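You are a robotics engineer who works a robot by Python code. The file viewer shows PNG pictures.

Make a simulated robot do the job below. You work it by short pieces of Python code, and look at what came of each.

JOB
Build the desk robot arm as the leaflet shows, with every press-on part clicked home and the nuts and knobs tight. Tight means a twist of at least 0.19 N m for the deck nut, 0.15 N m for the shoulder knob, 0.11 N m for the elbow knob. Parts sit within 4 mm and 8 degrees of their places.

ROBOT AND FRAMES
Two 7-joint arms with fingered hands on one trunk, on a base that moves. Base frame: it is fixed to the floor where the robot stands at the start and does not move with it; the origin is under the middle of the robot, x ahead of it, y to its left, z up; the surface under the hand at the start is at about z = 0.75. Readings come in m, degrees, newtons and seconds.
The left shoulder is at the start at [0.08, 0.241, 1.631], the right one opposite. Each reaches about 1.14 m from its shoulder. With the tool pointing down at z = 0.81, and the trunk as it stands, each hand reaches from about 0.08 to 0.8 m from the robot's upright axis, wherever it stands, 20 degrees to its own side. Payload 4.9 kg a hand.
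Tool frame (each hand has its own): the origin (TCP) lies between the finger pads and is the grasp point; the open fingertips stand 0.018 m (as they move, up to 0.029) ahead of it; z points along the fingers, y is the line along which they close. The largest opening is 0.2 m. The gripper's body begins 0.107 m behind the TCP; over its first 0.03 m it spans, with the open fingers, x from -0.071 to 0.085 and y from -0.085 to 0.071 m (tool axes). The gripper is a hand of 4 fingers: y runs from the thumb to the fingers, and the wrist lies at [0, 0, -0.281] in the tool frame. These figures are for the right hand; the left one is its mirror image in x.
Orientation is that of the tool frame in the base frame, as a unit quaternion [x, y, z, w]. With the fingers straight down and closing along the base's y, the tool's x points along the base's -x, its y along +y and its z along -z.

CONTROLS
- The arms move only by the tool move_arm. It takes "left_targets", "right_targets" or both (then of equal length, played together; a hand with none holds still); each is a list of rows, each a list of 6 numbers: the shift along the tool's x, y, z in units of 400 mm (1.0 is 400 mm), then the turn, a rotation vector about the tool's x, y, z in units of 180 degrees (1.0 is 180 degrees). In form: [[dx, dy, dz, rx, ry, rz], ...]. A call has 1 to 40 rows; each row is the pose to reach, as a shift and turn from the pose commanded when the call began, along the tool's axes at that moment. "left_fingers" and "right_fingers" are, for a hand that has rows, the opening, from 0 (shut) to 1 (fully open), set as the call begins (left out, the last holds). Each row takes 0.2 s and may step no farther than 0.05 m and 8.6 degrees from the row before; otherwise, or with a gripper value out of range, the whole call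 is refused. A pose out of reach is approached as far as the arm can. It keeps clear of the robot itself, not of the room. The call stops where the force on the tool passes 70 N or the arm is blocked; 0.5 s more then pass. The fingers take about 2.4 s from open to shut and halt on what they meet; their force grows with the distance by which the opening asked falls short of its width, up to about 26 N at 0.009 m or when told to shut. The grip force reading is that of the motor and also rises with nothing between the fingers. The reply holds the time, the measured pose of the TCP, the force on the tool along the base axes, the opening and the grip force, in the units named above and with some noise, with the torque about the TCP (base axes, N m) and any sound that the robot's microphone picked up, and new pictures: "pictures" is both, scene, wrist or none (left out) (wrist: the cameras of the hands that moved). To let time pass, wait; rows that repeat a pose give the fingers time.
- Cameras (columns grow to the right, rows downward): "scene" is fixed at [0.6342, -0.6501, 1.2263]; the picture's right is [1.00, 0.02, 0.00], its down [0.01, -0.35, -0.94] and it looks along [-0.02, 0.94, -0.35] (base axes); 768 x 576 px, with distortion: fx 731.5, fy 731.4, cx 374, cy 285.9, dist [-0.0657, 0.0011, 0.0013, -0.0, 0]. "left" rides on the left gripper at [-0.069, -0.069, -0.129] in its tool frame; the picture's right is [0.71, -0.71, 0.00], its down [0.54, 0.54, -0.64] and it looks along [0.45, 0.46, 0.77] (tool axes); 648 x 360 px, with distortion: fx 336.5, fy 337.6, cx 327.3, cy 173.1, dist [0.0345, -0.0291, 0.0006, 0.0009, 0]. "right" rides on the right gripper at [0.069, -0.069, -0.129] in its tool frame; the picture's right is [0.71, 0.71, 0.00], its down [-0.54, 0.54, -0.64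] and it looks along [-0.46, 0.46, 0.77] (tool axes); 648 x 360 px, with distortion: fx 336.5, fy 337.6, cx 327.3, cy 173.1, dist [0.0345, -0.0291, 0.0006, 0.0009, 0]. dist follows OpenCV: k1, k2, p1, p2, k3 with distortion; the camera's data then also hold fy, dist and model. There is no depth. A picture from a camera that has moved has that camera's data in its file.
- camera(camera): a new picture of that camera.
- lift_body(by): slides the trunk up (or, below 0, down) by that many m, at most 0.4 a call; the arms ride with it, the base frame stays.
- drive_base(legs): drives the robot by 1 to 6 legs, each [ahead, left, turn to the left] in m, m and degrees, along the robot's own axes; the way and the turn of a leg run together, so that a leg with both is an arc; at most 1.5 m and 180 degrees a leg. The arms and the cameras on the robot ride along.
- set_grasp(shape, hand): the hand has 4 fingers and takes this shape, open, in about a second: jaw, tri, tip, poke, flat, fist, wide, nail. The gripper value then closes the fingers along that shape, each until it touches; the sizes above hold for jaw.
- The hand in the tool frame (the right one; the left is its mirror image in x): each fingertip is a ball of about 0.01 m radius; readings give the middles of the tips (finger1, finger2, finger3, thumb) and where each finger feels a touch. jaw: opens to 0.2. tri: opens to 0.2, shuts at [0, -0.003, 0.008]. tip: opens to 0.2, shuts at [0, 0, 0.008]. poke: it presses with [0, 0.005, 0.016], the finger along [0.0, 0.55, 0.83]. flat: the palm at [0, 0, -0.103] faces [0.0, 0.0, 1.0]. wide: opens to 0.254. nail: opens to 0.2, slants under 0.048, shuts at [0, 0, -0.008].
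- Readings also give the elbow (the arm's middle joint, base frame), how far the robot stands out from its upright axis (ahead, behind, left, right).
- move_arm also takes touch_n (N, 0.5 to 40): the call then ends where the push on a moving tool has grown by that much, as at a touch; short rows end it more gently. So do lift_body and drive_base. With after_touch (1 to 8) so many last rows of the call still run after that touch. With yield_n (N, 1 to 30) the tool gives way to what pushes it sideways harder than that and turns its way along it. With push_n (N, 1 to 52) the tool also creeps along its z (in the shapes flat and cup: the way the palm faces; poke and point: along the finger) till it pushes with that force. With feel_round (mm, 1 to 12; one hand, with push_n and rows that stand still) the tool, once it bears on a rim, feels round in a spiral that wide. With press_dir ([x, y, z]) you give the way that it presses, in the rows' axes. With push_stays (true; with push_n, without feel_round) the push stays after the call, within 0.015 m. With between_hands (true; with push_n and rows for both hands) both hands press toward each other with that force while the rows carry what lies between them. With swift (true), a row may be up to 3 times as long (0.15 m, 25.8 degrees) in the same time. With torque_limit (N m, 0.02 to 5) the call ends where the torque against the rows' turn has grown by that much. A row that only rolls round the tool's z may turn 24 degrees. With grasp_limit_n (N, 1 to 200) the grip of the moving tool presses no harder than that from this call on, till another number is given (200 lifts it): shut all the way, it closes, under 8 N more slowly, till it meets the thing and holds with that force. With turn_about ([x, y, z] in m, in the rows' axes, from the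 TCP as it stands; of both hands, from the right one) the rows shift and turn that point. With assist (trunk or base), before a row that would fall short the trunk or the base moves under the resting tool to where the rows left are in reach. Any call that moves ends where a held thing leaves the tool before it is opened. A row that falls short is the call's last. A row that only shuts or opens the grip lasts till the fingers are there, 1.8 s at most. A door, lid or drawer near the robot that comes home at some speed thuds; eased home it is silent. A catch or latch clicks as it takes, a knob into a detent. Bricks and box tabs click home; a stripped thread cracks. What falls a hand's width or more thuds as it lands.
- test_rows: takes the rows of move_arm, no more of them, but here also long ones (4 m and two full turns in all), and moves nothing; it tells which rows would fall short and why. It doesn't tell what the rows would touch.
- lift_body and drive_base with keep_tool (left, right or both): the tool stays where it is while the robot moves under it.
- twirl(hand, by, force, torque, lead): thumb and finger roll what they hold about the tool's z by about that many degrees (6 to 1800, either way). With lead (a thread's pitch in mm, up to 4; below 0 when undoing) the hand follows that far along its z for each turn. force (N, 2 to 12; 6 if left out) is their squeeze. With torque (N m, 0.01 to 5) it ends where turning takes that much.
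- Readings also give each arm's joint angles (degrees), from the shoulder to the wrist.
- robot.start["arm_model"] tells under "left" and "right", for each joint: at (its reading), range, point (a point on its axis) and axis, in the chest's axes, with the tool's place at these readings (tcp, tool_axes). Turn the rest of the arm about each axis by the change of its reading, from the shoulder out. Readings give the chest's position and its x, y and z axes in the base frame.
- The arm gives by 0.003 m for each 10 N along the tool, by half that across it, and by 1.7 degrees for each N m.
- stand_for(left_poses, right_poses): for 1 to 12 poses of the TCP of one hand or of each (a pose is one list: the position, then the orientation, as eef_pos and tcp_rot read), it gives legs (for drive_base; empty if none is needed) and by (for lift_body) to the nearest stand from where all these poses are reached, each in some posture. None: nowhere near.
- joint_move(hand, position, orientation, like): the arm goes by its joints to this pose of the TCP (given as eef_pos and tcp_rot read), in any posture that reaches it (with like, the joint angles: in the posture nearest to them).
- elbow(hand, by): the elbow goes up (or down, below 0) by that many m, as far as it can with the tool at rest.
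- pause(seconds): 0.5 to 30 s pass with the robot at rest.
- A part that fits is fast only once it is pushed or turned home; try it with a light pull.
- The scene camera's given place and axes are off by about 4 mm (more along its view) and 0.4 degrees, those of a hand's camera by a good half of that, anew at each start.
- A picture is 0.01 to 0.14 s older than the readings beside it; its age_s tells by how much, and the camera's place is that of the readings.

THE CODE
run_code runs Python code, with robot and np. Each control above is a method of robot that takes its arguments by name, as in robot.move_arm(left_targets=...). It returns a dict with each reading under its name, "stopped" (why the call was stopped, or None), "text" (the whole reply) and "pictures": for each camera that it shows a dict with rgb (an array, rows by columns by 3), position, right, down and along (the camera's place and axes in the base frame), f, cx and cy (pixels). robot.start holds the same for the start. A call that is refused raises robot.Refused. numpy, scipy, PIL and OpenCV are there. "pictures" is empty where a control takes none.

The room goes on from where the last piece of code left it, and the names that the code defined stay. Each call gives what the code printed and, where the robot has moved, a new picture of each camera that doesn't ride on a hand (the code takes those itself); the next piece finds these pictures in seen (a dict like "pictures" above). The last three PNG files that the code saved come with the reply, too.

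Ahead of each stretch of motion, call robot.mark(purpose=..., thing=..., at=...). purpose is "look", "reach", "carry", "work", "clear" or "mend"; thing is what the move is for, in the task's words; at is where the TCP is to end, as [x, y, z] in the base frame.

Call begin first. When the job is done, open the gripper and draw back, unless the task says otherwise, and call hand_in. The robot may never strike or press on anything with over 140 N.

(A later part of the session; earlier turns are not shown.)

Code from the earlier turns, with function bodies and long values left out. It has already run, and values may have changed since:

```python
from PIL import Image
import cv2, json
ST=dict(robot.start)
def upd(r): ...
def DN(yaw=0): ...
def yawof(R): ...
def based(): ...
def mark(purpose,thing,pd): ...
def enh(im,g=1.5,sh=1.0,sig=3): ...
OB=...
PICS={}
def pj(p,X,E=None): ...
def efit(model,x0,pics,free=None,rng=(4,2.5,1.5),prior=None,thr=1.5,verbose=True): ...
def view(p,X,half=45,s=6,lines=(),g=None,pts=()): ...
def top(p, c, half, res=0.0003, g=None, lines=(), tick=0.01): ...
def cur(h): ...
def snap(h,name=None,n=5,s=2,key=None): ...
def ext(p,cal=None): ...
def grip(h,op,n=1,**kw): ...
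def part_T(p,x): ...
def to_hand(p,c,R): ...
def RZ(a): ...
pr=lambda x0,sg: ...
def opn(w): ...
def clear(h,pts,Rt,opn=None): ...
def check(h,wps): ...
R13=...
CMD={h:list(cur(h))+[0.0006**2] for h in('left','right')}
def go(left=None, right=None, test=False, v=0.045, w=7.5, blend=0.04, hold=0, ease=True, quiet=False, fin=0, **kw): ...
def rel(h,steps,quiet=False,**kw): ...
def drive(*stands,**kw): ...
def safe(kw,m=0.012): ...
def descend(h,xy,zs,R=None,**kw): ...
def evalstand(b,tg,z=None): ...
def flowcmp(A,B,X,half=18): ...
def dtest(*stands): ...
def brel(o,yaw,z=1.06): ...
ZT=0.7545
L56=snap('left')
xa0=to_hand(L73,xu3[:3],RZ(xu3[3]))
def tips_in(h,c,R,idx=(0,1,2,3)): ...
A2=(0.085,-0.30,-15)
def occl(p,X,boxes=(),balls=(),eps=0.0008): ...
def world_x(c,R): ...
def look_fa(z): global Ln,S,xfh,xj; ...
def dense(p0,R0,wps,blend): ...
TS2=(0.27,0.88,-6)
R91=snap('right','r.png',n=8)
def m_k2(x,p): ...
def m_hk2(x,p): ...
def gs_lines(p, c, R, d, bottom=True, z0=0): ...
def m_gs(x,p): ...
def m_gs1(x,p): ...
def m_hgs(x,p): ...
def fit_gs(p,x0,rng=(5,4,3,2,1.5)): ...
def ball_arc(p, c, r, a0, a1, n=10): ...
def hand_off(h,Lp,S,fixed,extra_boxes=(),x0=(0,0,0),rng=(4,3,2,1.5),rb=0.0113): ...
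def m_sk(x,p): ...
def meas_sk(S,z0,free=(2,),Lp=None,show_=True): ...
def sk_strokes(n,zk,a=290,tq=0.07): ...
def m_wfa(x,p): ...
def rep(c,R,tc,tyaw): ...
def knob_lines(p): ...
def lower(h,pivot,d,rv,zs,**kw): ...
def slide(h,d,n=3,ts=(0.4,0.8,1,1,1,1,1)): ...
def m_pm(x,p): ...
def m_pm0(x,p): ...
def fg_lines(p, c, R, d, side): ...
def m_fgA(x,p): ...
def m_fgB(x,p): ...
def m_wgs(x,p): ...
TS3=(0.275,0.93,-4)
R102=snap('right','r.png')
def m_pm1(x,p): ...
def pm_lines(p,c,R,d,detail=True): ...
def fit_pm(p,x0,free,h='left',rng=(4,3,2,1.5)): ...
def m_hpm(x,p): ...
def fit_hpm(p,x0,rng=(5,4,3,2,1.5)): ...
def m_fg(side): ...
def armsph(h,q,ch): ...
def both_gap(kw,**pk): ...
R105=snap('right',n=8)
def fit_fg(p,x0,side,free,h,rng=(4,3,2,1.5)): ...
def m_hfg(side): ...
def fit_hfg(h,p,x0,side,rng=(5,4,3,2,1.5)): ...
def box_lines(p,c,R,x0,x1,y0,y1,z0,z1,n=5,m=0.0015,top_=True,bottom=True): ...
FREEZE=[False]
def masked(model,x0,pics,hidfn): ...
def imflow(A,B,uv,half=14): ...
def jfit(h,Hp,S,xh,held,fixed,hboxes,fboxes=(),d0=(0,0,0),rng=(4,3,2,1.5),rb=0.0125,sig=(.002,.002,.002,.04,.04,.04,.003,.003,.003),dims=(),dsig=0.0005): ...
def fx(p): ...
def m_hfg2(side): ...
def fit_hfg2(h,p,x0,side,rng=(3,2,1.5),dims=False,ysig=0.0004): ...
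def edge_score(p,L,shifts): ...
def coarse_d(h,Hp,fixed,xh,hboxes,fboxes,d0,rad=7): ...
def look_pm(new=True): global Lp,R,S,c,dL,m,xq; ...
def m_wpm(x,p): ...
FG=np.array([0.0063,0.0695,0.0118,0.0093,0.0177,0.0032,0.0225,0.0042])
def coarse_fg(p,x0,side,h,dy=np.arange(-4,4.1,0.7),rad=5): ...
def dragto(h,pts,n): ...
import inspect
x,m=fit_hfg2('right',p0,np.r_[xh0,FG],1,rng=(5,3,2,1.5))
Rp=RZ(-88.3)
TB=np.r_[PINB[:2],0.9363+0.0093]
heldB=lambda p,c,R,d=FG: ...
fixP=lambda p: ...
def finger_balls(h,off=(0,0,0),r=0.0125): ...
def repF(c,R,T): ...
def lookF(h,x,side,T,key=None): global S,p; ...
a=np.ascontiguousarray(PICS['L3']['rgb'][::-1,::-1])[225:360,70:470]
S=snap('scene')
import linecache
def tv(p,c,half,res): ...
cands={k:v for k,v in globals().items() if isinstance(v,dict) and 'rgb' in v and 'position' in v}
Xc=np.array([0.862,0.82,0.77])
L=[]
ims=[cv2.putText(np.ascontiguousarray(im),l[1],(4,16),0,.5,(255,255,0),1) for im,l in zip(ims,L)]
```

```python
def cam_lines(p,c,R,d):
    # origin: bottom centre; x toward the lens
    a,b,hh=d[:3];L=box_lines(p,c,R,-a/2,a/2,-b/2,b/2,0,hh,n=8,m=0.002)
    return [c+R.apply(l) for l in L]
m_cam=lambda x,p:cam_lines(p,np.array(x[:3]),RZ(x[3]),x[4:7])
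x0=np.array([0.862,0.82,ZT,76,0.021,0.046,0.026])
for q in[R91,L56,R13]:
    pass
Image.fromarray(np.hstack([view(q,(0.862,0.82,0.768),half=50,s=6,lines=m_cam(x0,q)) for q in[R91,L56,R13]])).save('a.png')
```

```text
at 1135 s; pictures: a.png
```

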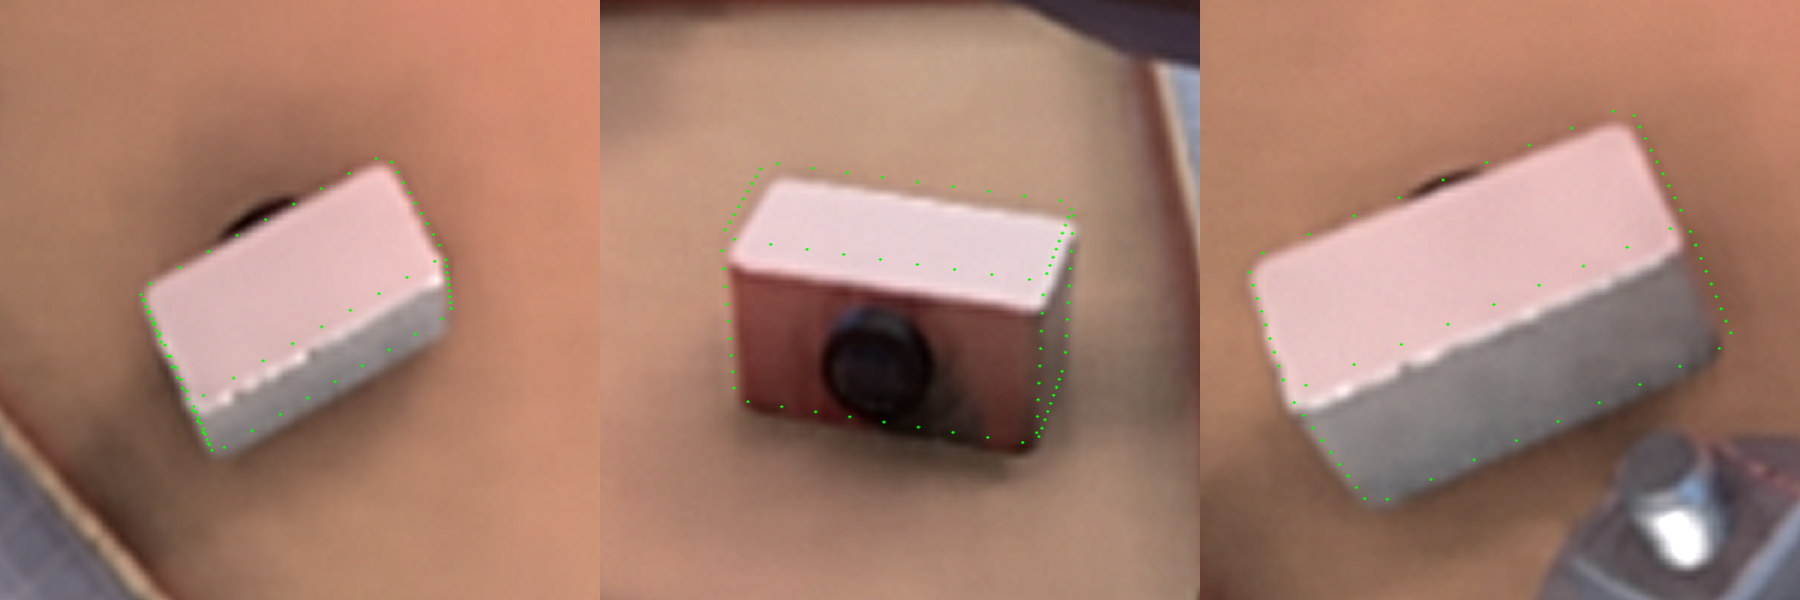

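```python
Q=[R91,L56,R13]
def m_c3(x,p):
    i=[q is p for q in Q].index(True);return cam_lines(p,np.r_[x[4+2*i:6+2*i],ZT],RZ(x[3]),x[:3])
x=efit(m_c3,[0.023,0.046,0.023,76,0.862,0.819,0.861,0.8205,0.861,0.82],Q,rng=(4,3,2,1.5))
CD=x[:3].copy();xc0=np.r_[x[4:6],ZT,x[3],CD]
xa0=coarse_fg(R102,np.r_[0.969,0.994,ZT+0.0093,47,FG],-1,'right');xa0=efit(m_fg(-1),xa0,[R102],free=[0,1,3],rng=(2,1.5))
Image.fromarray(np.hstack([view(q,(0.862,0.82,0.768),half=50,s=5,lines=m_c3(x,q)) for q in Q]+[view(R102,xa0[:3]+RZ(47).apply([.03,0,0]),half=50,s=5,lines=m_fg(-1)(xa0,R102))])).save('a.png')
FAp=xa0[:3]+RZ(xa0[3]).apply([0.031,0,0]);print(FAp)
for b in[TS2,TS3,(0.27,0.85,-4),(0.27,0.85,0)]:
    print(b,evalstand(b,[('left',[FAp[0],FAp[1],0.757],xa0[3]),('right',[0.862,0.82,0.775],76)]))
print(evalstand(A2,[('left',[0.5075,-0.552,0.94],-88),('right',[0.4876,-0.531,0.965],-88)]))
for b in[(0.085,-0.40,-15),(0.085,-0.45,-10),(0.085,-0.36,-20)]: print(b,evalstand(b,[('left',[0.5075,-0.552,0.94],-88),('right',[0.4876,-0.531,0.965],-88)]))
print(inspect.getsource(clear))
```

```text
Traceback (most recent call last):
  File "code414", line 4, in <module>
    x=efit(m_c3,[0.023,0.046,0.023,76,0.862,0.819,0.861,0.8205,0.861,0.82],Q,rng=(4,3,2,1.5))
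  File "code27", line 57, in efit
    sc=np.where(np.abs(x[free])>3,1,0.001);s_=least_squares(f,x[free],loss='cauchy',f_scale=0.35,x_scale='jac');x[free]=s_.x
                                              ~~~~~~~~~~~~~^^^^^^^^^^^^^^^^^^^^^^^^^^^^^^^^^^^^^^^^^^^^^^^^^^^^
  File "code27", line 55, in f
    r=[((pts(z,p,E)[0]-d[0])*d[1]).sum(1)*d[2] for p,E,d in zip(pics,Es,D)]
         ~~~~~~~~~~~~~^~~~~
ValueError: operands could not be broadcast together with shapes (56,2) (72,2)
at 1135 s; pictures: none, as the robot has not moved
```

```python
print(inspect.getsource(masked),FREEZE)
x0=np.array([0.023,0.046,0.023,76,0.862,0.819,0.861,0.8205,0.861,0.82])
FREEZE[0]=False;[m_c3(x0,q) for q in Q];FREEZE[0]=True
x=efit(m_c3,x0,Q,rng=(4,3,2,1.5));FREEZE[0]=False
CD=x[:3].copy();xc0=np.r_[x[4:6],ZT,x[3],CD]
xa0=np.r_[0.969,0.994,ZT+0.0093,47,FG];FREEZE[0]=False;m_fg(-1)(xa0,R102);FREEZE[0]=True
xa0=efit(m_fg(-1),xa0,[R102],free=[0,1,3],rng=(3,2,1.5));FREEZE[0]=False
Image.fromarray(np.hstack([view(q,(0.862,0.82,0.768),half=50,s=5,lines=m_c3(x,q)) for q in Q]+[view(R102,xa0[:3]+RZ(47).apply([.03,0,0]),half=50,s=5,lines=m_fg(-1)(xa0,R102))])).save('a.png')
FAp=xa0[:3]+RZ(xa0[3]).apply([0.031,0,0]);print(FAp)
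for b in[TS2,TS3,(0.27,0.85,-4),(0.27,0.85,0)]:
    print(b,evalstand(b,[('left',[FAp[0],FAp[1],0.757],xa0[3]),('right',[0.862,0.82,0.775],76)]))
print(evalstand(A2,[('left',[0.5075,-0.552,0.94],-88),('right',[0.4876,-0.531,0.965],-88)]))
for b in[(0.085,-0.40,-15),(0.085,-0.45,-10),(0.085,-0.36,-20)]: print(b,evalstand(b,[('left',[0.5075,-0.552,0.94],-88),('right',[0.4876,-0.531,0.965],-88)]))
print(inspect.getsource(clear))
```

```text
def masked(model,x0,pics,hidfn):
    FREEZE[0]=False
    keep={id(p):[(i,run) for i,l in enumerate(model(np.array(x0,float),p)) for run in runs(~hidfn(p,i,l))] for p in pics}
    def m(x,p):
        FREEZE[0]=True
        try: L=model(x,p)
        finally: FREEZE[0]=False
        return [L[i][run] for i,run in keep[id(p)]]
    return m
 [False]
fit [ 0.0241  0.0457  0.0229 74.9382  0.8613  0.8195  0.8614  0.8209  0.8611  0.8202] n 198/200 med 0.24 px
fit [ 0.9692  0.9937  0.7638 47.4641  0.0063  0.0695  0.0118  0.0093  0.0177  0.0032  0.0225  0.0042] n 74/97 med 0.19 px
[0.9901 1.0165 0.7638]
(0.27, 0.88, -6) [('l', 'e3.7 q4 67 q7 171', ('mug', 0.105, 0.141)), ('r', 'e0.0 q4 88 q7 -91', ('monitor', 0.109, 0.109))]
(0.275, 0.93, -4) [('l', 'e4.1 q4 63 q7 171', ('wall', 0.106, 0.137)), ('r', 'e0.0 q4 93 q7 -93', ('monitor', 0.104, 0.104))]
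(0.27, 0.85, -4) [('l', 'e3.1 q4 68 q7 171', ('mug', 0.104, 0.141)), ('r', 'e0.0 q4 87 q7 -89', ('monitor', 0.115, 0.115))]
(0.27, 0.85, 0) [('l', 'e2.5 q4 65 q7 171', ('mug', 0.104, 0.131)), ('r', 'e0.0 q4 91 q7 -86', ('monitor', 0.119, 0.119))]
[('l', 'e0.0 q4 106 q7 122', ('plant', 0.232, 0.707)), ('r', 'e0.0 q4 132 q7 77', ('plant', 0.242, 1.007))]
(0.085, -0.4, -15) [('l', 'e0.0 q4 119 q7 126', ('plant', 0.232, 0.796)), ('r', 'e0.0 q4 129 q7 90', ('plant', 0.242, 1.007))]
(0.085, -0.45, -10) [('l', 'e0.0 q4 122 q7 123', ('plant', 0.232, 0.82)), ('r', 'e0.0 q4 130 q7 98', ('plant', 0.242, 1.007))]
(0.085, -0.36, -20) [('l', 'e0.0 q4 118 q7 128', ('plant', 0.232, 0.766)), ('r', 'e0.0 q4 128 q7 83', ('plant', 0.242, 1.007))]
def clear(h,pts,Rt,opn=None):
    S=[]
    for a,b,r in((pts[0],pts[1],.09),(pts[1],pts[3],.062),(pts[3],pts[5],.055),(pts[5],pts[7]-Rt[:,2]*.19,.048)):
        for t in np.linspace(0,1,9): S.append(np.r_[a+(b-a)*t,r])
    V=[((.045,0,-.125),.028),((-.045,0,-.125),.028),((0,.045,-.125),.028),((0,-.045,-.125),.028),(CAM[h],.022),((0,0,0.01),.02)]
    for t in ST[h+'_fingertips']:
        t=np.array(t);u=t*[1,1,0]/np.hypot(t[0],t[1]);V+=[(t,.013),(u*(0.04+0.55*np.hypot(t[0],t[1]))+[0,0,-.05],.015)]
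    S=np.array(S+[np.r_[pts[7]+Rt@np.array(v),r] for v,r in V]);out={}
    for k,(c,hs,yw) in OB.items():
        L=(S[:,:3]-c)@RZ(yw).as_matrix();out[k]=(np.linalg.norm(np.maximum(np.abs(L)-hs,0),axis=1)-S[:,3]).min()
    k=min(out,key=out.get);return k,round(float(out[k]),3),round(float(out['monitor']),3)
at 1135 s; pictures: a.png
```

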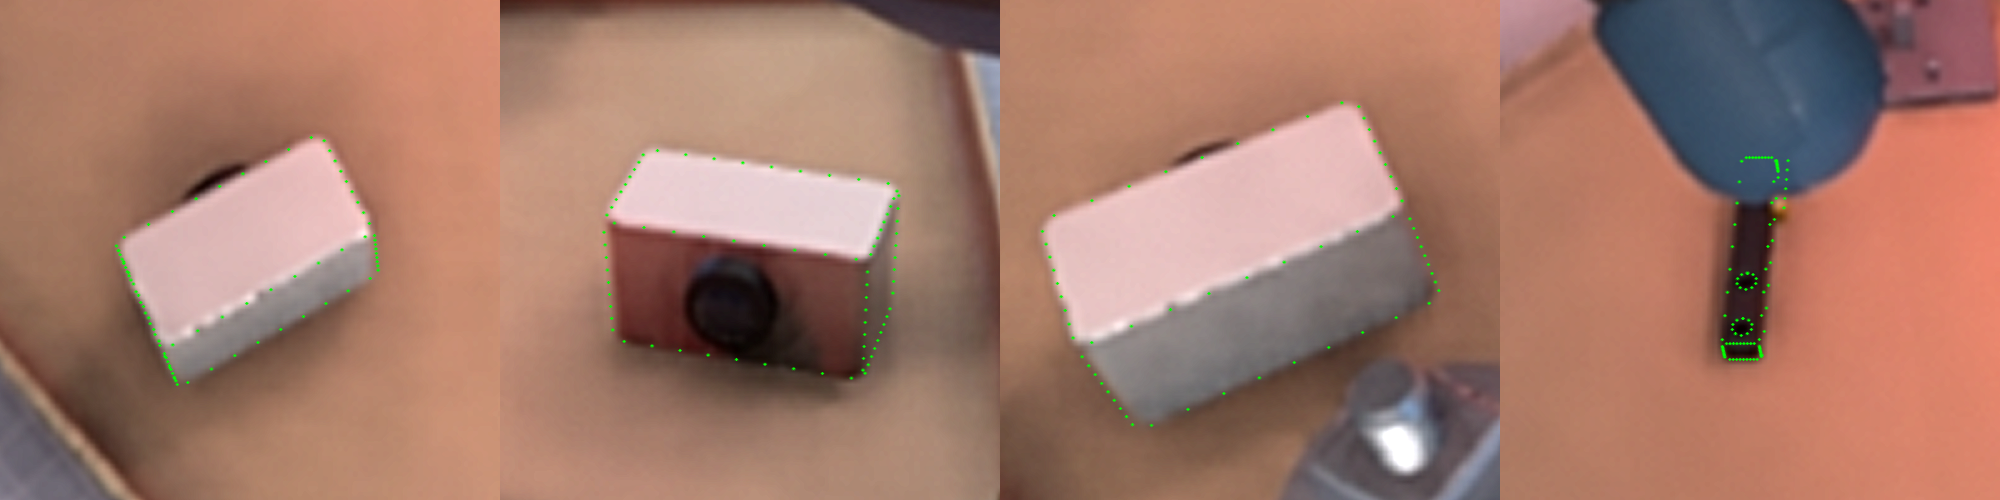

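```python
pR=brel((0.62,-0.10),65,1.09);pL=brel((0.66,0.30),-143,1.07);print(pR[0],pL[0])
p0=CMD['right'][0]
kw=dict(right=[(p0+[0,0,0.012],CMD['right'][1]),(p0+[0,0,0.07],DN(4)),pR],left=[pL])
print(both_gap(kw));safe(kw)
mark('clear','black finger',pR[0])
r=go(**kw,right_fingers=opn(0.03))
S=snap('scene',n=8,key='S132')
Image.fromarray(view(S,TB+[0.015,-0.015,0],half=60,s=8,lines=fg_lines(S,TB,Rp,FG,1))).save('c.png')
print(dtest(TS2))
```

```text
[ 0.6384 -0.5733  1.09  ] [ 0.7874 -0.1999  1.07  ]
[0.281 0.288 0.278 0.248 0.219 0.193 0.172 0.155 0.144 0.139 0.14  0.146 0.153 0.157]
 check right ('plant', 0.326) monitor 1.062 ikerr 0.00 q [  36  100 -104  111   95  -73  -98]
 check left ('leaflet', 0.126) monitor 0.542 ikerr 0.00 q [  50  108 -115  106  102  -62   12]
14 every row is in reach
L t1138.7 [ 0.7863 -0.1986  1.0707] yaw -142.7 tilt 0.1 F [ 0.2  1.  -0.7] M [0.   0.   0.05] op 0.0277 g 0.1  sw 113 q7 14
R t1138.7 [ 0.6381 -0.5752  1.0896] yaw 65.4 tilt 0.4 F [-0.1 -0.4 -0.3] M [-0.03 -0.    0.01] op 0.0296 g 0.0  sw 108 q7 -98
   err [[-1.2, 1.3, 0.7], [-0.4, -1.9, -0.4]]
('ferns', 0.086, 0.223, 'left', np.float64(0.5))
at 1139 s; pictures: scene, c.png
```

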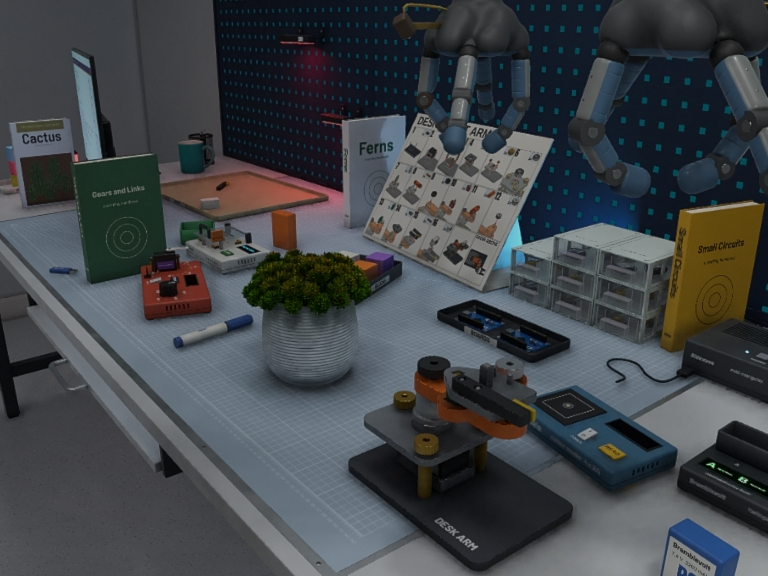

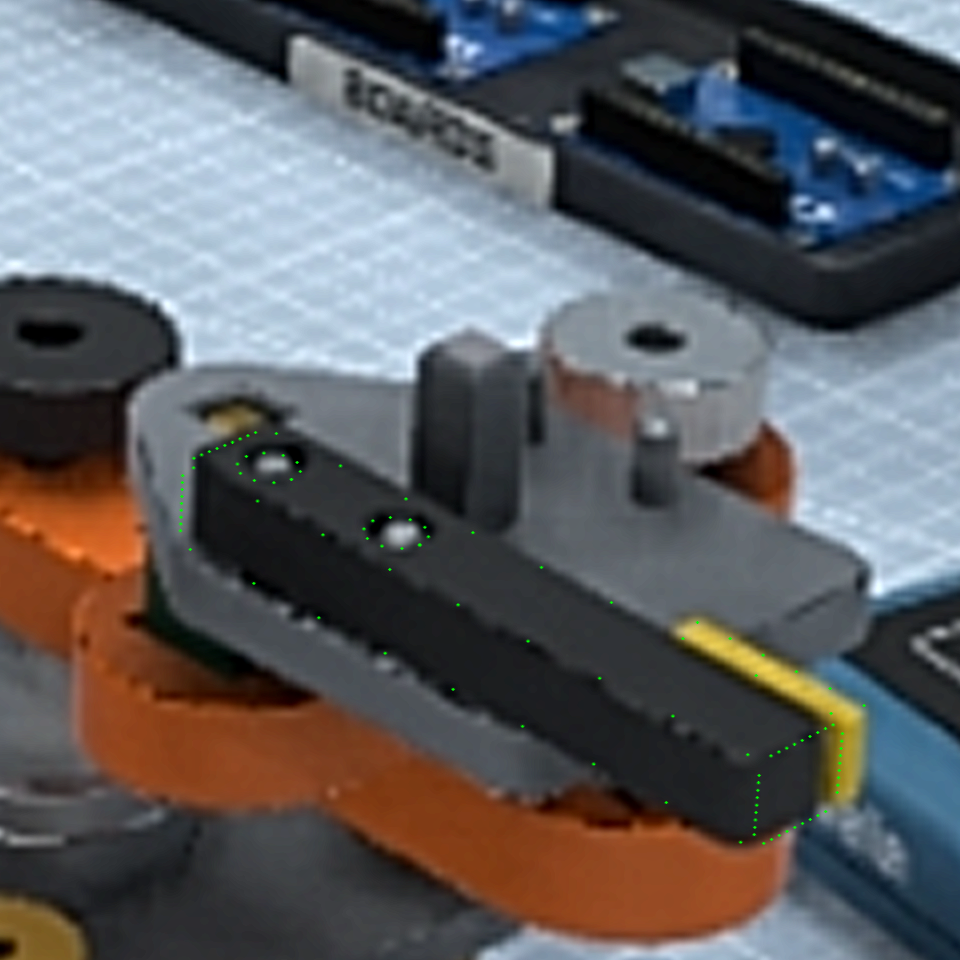

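```python
mark('reach','camera',[xc0[0],xc0[1],0.776])
r=drive(TS2);print(based())
if not r['stopped']:
    upd(robot.set_grasp(shape='tip',hand='right'))
    Rq=snap('right','a.png',key='R133');Lq=snap('left','b.png',key='L133')
    print(cur('right')[0],cur('left')[0])
    kw=dict(right=[(np.array([0.864,0.80,0.95]),DN(75)),(np.array([xc0[0],xc0[1],0.83]),DN(75))])
    print(both_gap(kw));print(check('right',kw['right']));go(test=True,right=kw['right']+[(np.array([xc0[0],xc0[1],0.775]),DN(75))])
```

```text
drive clearance ('ferns', 0.086, 0.223)
L t1145.4 [0.975  1.1226 1.0726] yaw -133.5 tilt 0.2 F [ 1.5 -0.3  0. ] M [-0.02  0.01  0.01] op 0.0277 g 0.0  sw 113 q7 14
R t1145.4 [0.8865 0.7278 1.0891] yaw 74.5 tilt 0.4 F [0.4 1.  0.2] M [-0.   -0.02  0.03] op 0.0296 g 0.0  sw 108 q7 -98
base [ 0.288  0.904 -6.845] z 1.4176
[ 0.2875  0.9044 -6.8454]
[0.8872 0.7282 1.0888] [0.9739 1.1218 1.0719]
[0.122 0.109 0.102 0.102 0.109 0.13  0.143 0.137 0.133]
 check right ('monitor', 0.118) monitor 0.118 ikerr 0.00 q [  20   82 -123   98   76  -59  -87]
0.118
10 every row is in reach
at 1146 s; pictures: scene, a.png, b.png
```

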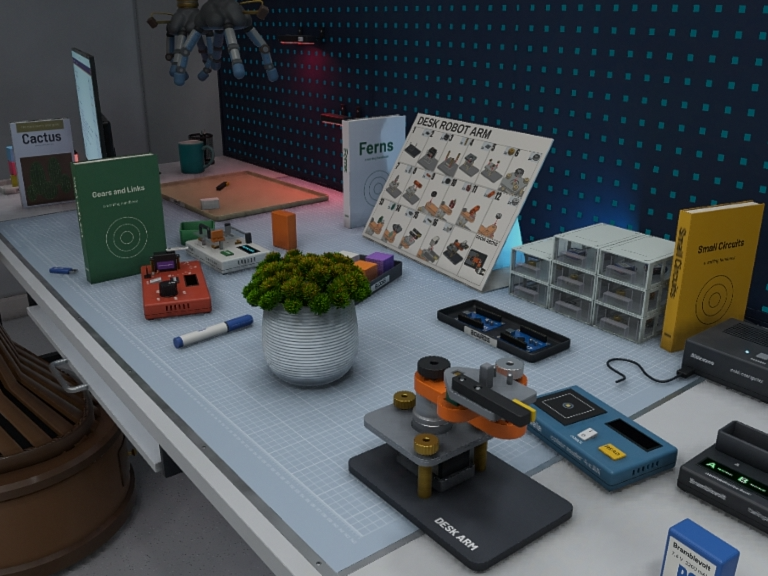

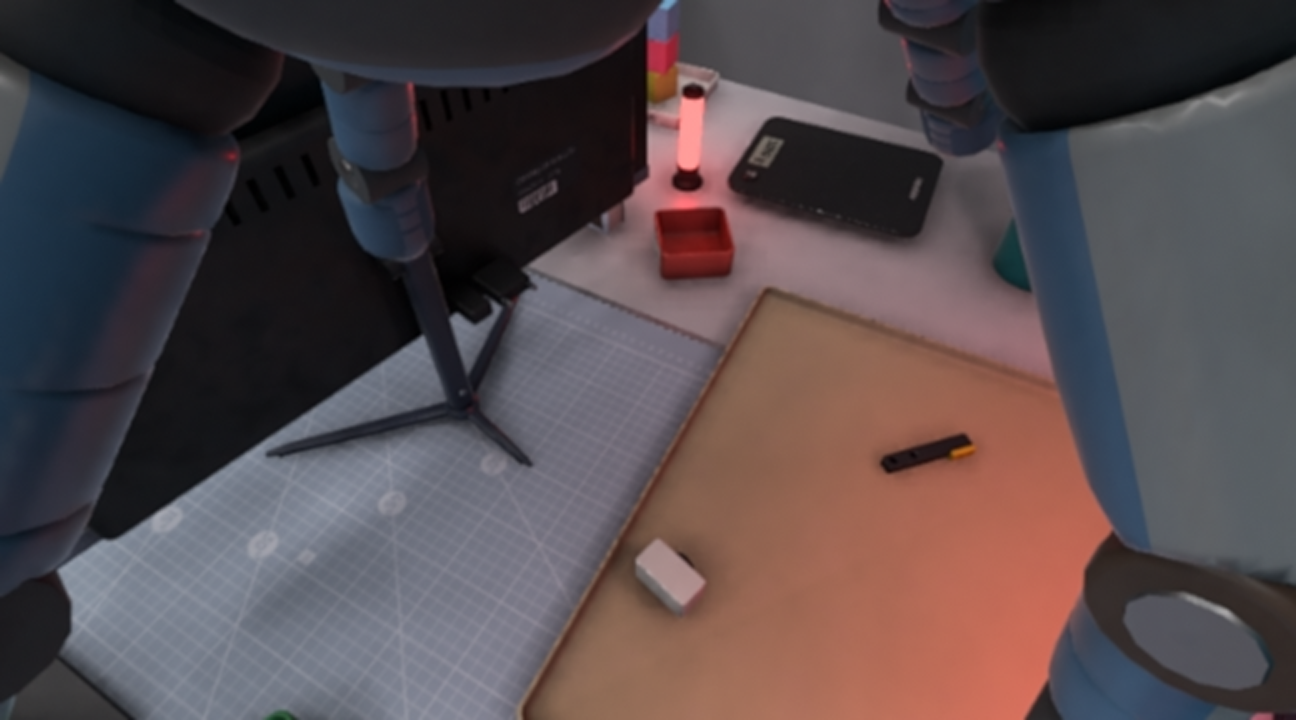

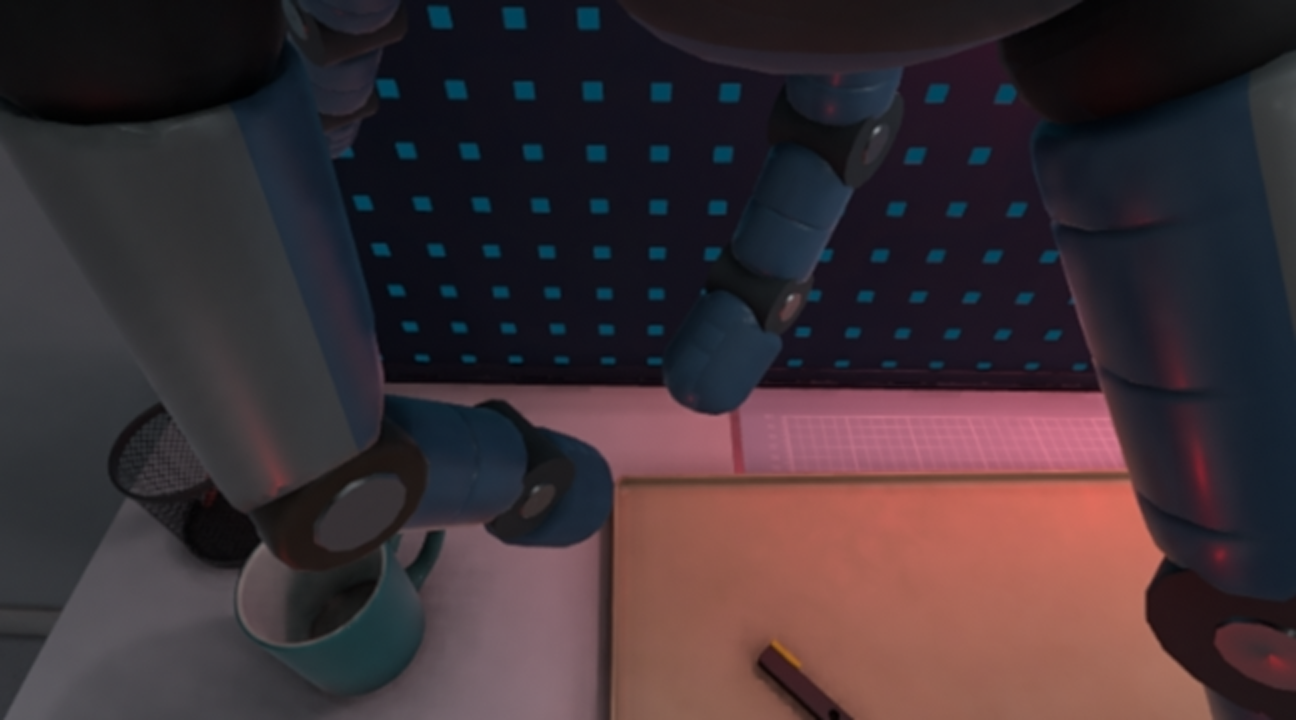

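```python
r=go(**kw,right_fingers=opn(0.054),fin=1,grasp_limit_n=20)
p=snap('right','a.png',n=8,key='R134')
def fit_cam(p,x0,h,free=(0,1,3),rng=(4,3,2,1.5)):
    fb=finger_balls(h,r=0.0125);m=masked(m_cam,x0,[p],lambda p,i,l:occl(p,l,(),fb));return efit(m,x0,[p],free=list(free),rng=rng),m
xc1,m=fit_cam(p,xc0,'right')
print(tips_in('right',xc1[:3],RZ(xc1[3])))
Image.fromarray(view(p,xc1[:3]+[0,0,0.01],half=80,s=5,lines=m(xc1,p))).save('b.png')
Image.fromarray(np.hstack([top(q,(0.83,0.83,0.7645),0.06,0.0002) for q in(p,Rq)])).save('c.png')
print(OB.keys())
```

```text
R t1149.2 [0.8626 0.8172 0.8305] yaw 75.4 tilt 0.4 F [0.  0.  0.2] M [-0.03  0.01  0.  ] op 0.0597 g 9.0  sw 106 q7 -88
   err [[1.3, -2.4, 0.5]]
fit [ 0.861   0.8212  0.7545 74.5312  0.0241  0.0457  0.0229] n 45/62 med 0.13 px
[[-147.5   -5.3   87. ]
 [  -4.2   29.4   69.7]
 [ 140.5   -0.    86.9]
 [  -2.5  -42.5   69.3]]
dict_keys(['monitor', 'green', 'cactus', 'wall', 'bar1', 'bar2', 'ferns', 'leaflet', 'plant', 'mug', 'lamp', 'orange', 'pens', 'yellow', 'drawers'])
at 1149 s; pictures: scene, a.png, b.png, c.png
```

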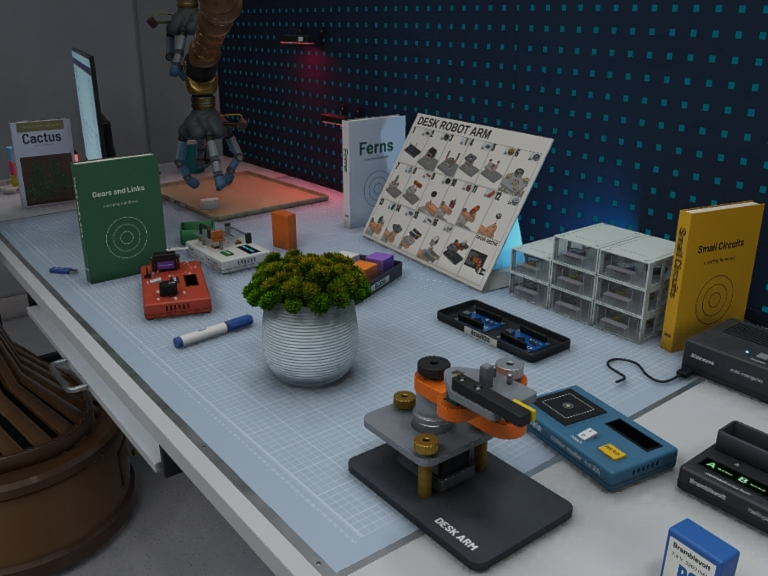

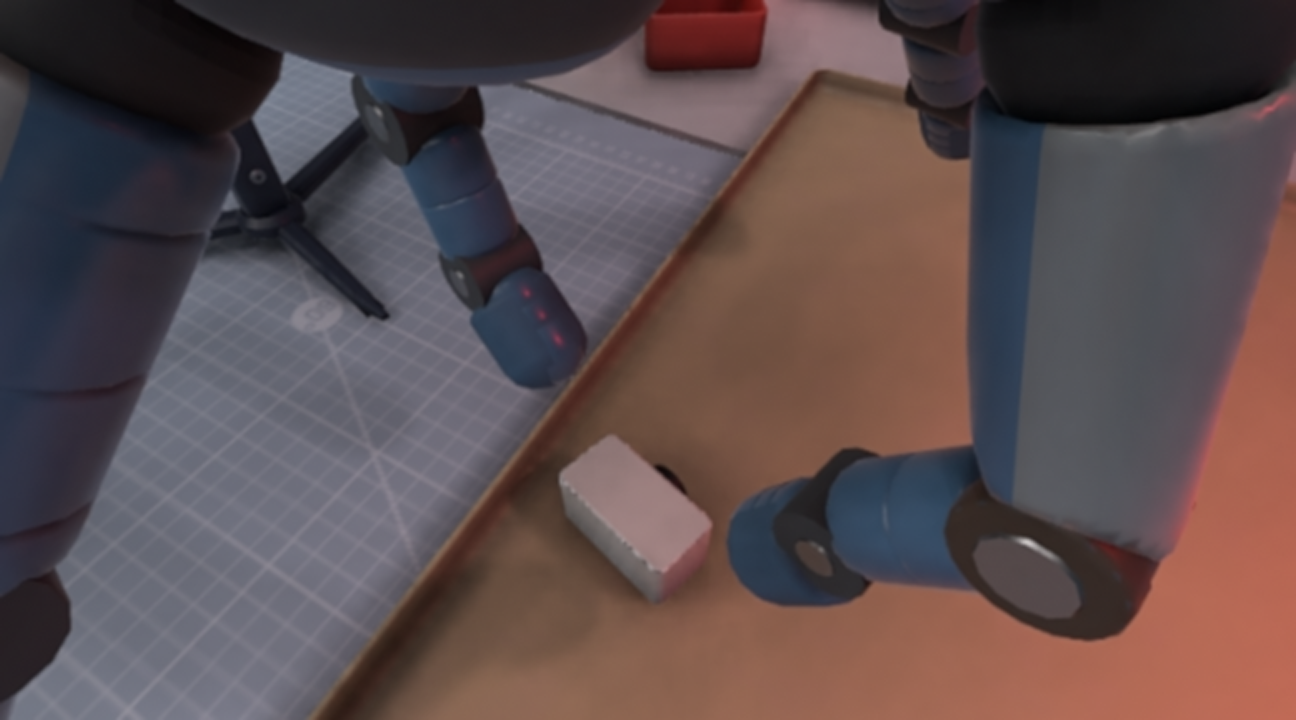

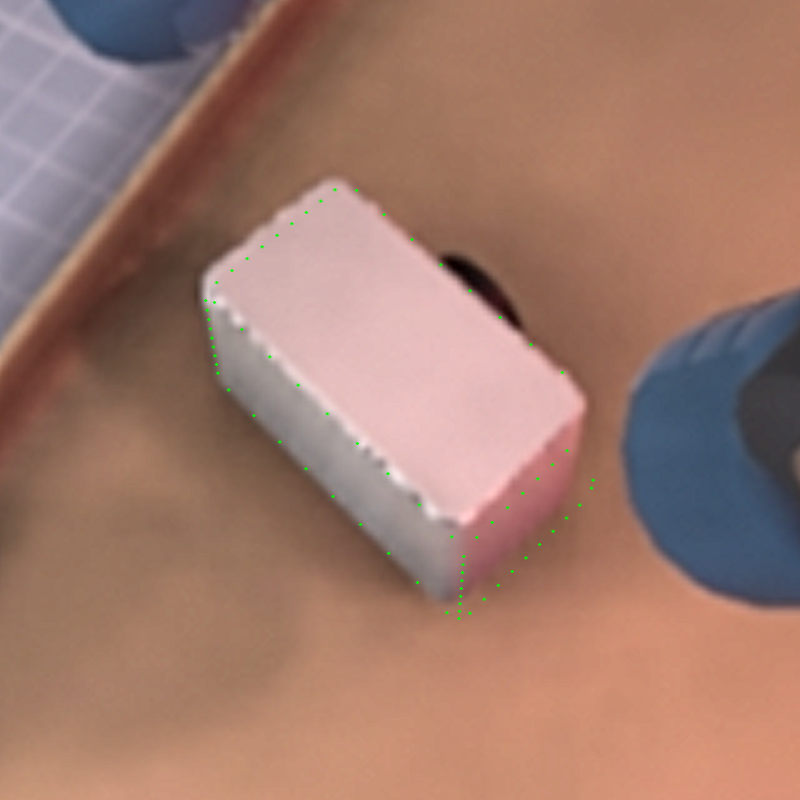

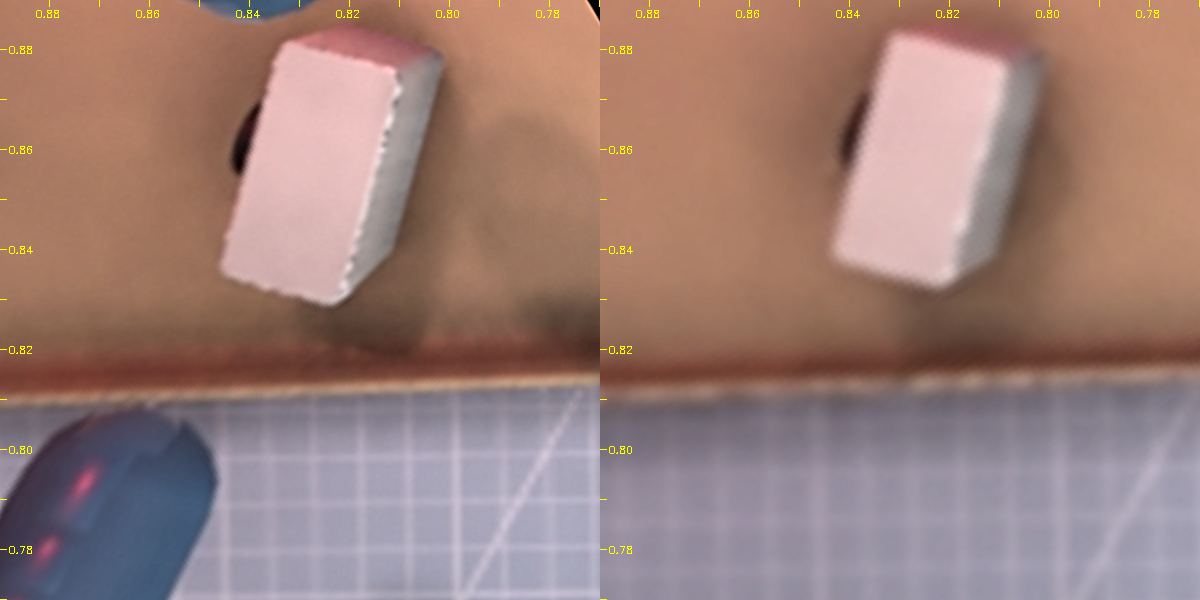

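```python
x=xc1.copy();x[:2]+=RZ(x[3]).apply([0,0.0016,0])[:2];x[5]=0.0445
xc2,m=fit_cam(p,x,'right',free=(0,1,3,4,5,6),rng=(3,2,1.5))
Image.fromarray(view(p,xc1[:3]+[0,0,0.01],half=80,s=5,lines=m(xc2,p))).save('b.png')
print(CMD['right'][0],cur('right')[0])
u=RZ(xc2[3]).apply([0,-1,0])[:2];tg=xc2[:2]+0.001*u+RZ(xc2[3]).apply([0.0005,0,0])[:2]
d=tg-cur('right')[0][:2]
r=descend('right',CMD['right'][0][:2]+0.5*d+0.5*(tg-CMD['right'][0][:2]),[0.822,0.812,0.803,0.798,0.798],R=DN(xc2[3]),right_fingers=opn(0.054))
print(tips_in('right',xc2[:3],RZ(xc2[3])))
p=snap('right','a.png',n=6,key='R135');xc3,m=fit_cam(p,xc2,'right');print(tips_in('right',xc3[:3],RZ(xc3[3])))
```

```text
fit [ 0.8602  0.8214  0.7545 74.8252  0.0242  0.0434  0.0231] n 46/63 med 0.14 px
[0.8622 0.8178 0.8303] [0.8626 0.8172 0.8305]
R t1150.4 [0.861  0.8196 0.7974] yaw 75.0 tilt 0.3 F [-0.6 -0.1 -1. ] M [-0.01  0.02 -0.02] op 0.0542 g 0.1  sw 106 q7 -88
[[-147.4   -2.2   56.1]
 [  -1.8   35.7   34.7]
 [ 143.6   -0.9   56.8]
 [  -1.2  -37.9   35.3]]
fit [ 0.8605  0.8202  0.7545 74.6758  0.0242  0.0434  0.0231] n 47/56 med 0.24 px
[[-146.4   -1.9   56.1]
 [  -0.8   36.3   34.7]
 [ 144.6    0.1   56.8]
 [  -0.   -37.3   35.3]]
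at 1150 s; pictures: scene, b.png, a.png
```

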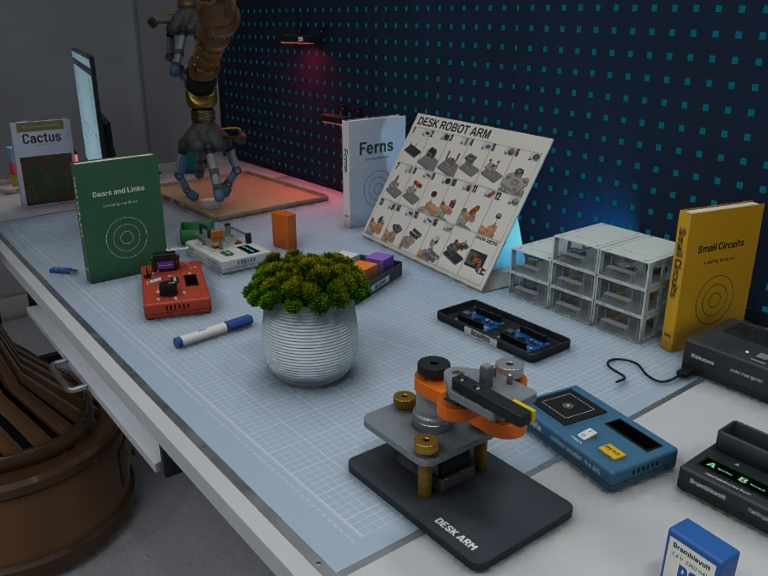

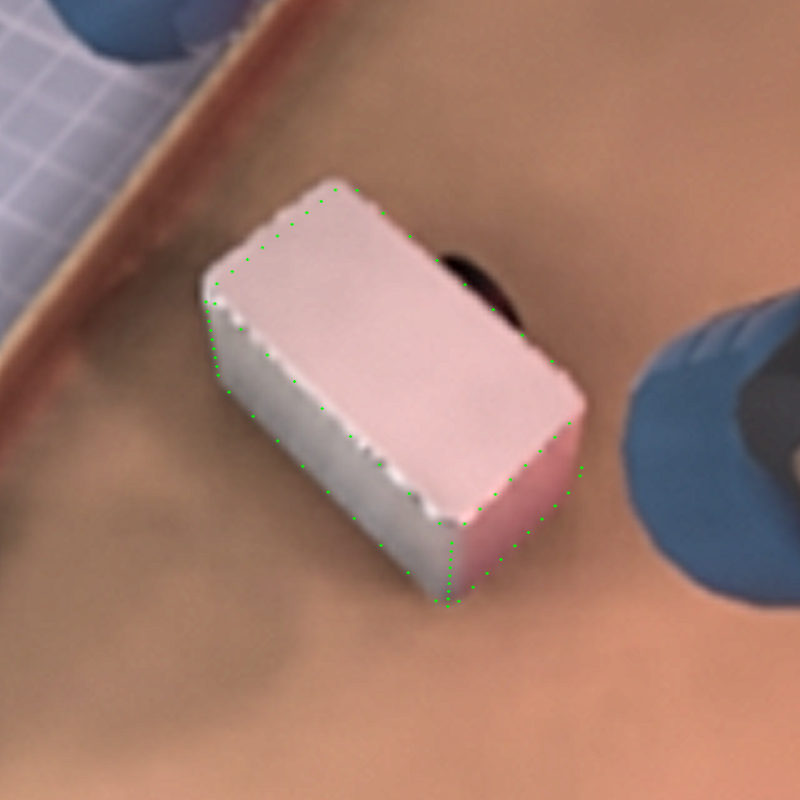

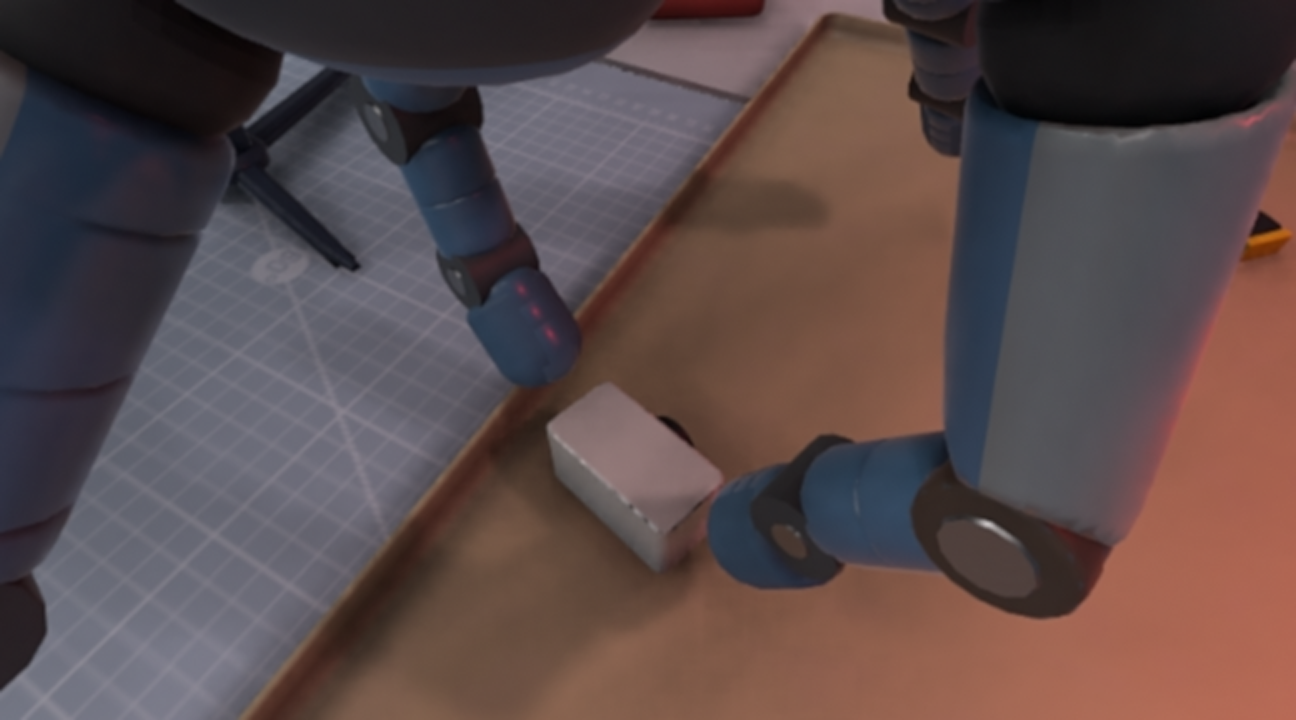

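```python
r=descend('right',CMD['right'][0][:2]+[0.0002,0.0004],[0.791,0.785,0.781,0.7785,0.7775],touch_n=3)
print(tips_in('right',xc3[:3],RZ(xc3[3])))
if not r['stopped']:
    r=grip('right',0.0,grasp_limit_n=18);print(ST['right_fingertips'])
    p0=snap('right',n=6,key='R136');xc4,m=fit_cam(p0,xc3,'right');print(tips_in('right',xc4[:3],RZ(xc4[3])))
    mark('carry','camera',brel((0.62,-0.15),-20,1.09)[0])
    r=rel('right',[(0,0,z) for z in(0.005,0.013,0.025,0.04)])
    p=snap('right','a.png',n=8,key='R137')
    def m_hcam(x,p):
        c,R=part_T(p,x);return cam_lines(p,c,R,x[6:9])
    def fit_hcam(p,x0,rng=(4,3,2,1.5),dims=False):
        fb=finger_balls('right',r=0.0125);m=masked(m_hcam,x0,[p],lambda p,i,l:occl(p,l,(),fb))
        x=efit(m,x0,[p],free=None if dims else range(6),rng=rng,prior=pr(x0,[.002,.001,.002,.1,.1,.1]+[.001]*3),verbose=False);c,R=part_T(p,x)
        print('in hand',(x[:3]*1e3).round(1),'ypr',(RZ(-yawof(p['tcp'][1]))*R).as_euler('ZYX',degrees=True).round(1),(x[6:]*1e3).round(1));return x,m
    xch,m=fit_hcam(p,np.r_[to_hand(p0,xc4[:3],RZ(xc4[3])),xc4[4:7]],dims=True)
    Image.fromarray(view(p,part_T(p,xch)[0]+[0,0,0.01],half=90,s=5,lines=m(xch,p))).save('b.png')
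```

```text
R t1151.8 [0.8629 0.8217 0.7761] yaw 75.0 tilt 0.3 F [ 0.8 -0.5  0.8] M [0.   0.04 0.01] op 0.0542 g 0.1  sw 106 q7 -88
[[-143.9   -3.1   34.8]
 [   1.7   35.1   13.3]
 [ 147.1   -1.1   35.4]
 [   2.5  -38.5   14. ]]
R t1153.1 [0.8627 0.8223 0.7757] yaw 75.0 tilt 0.3 F [-0.2 -0.1  0.3] M [-0.01 -0.01 -0.02] op 0.0433 g 18.3 touch - (-0.3,23.6,6.5) - (-0.9,-22.7,6.6) sw 106 q7 -88
[[0.1351, -0.0008, -0.0048], [-0.0009, 0.0301, 0.0061], [-0.1351, 0.0007, -0.0037], [-0.0002, -0.0302, 0.0069]]
fit [ 0.8613  0.822   0.7545 75.0637  0.0242  0.0434  0.0231] n 41/59 med 0.24 px
[[-134.4   -1.8   26.3]
 [   1.6   28.8   14.9]
 [ 135.8   -0.8   24.5]
 [   0.8  -31.5   14.4]]
R t1154.6 [0.8617 0.8221 0.8163] yaw 75.0 tilt 0.3 F [-1.2  0.3  0.4] M [0.02 0.01 0.02] op 0.0433 g 17.7 touch - (0.0,23.1,7.1) - (-0.7,-23.0,6.6) sw 106 q7 -88
in hand [ 1.1  0.2 22.4] ypr [ 0.1 -0.9  2.9] [22.2 43.8 26.3]
at 1155 s; pictures: scene, a.png, b.png
```

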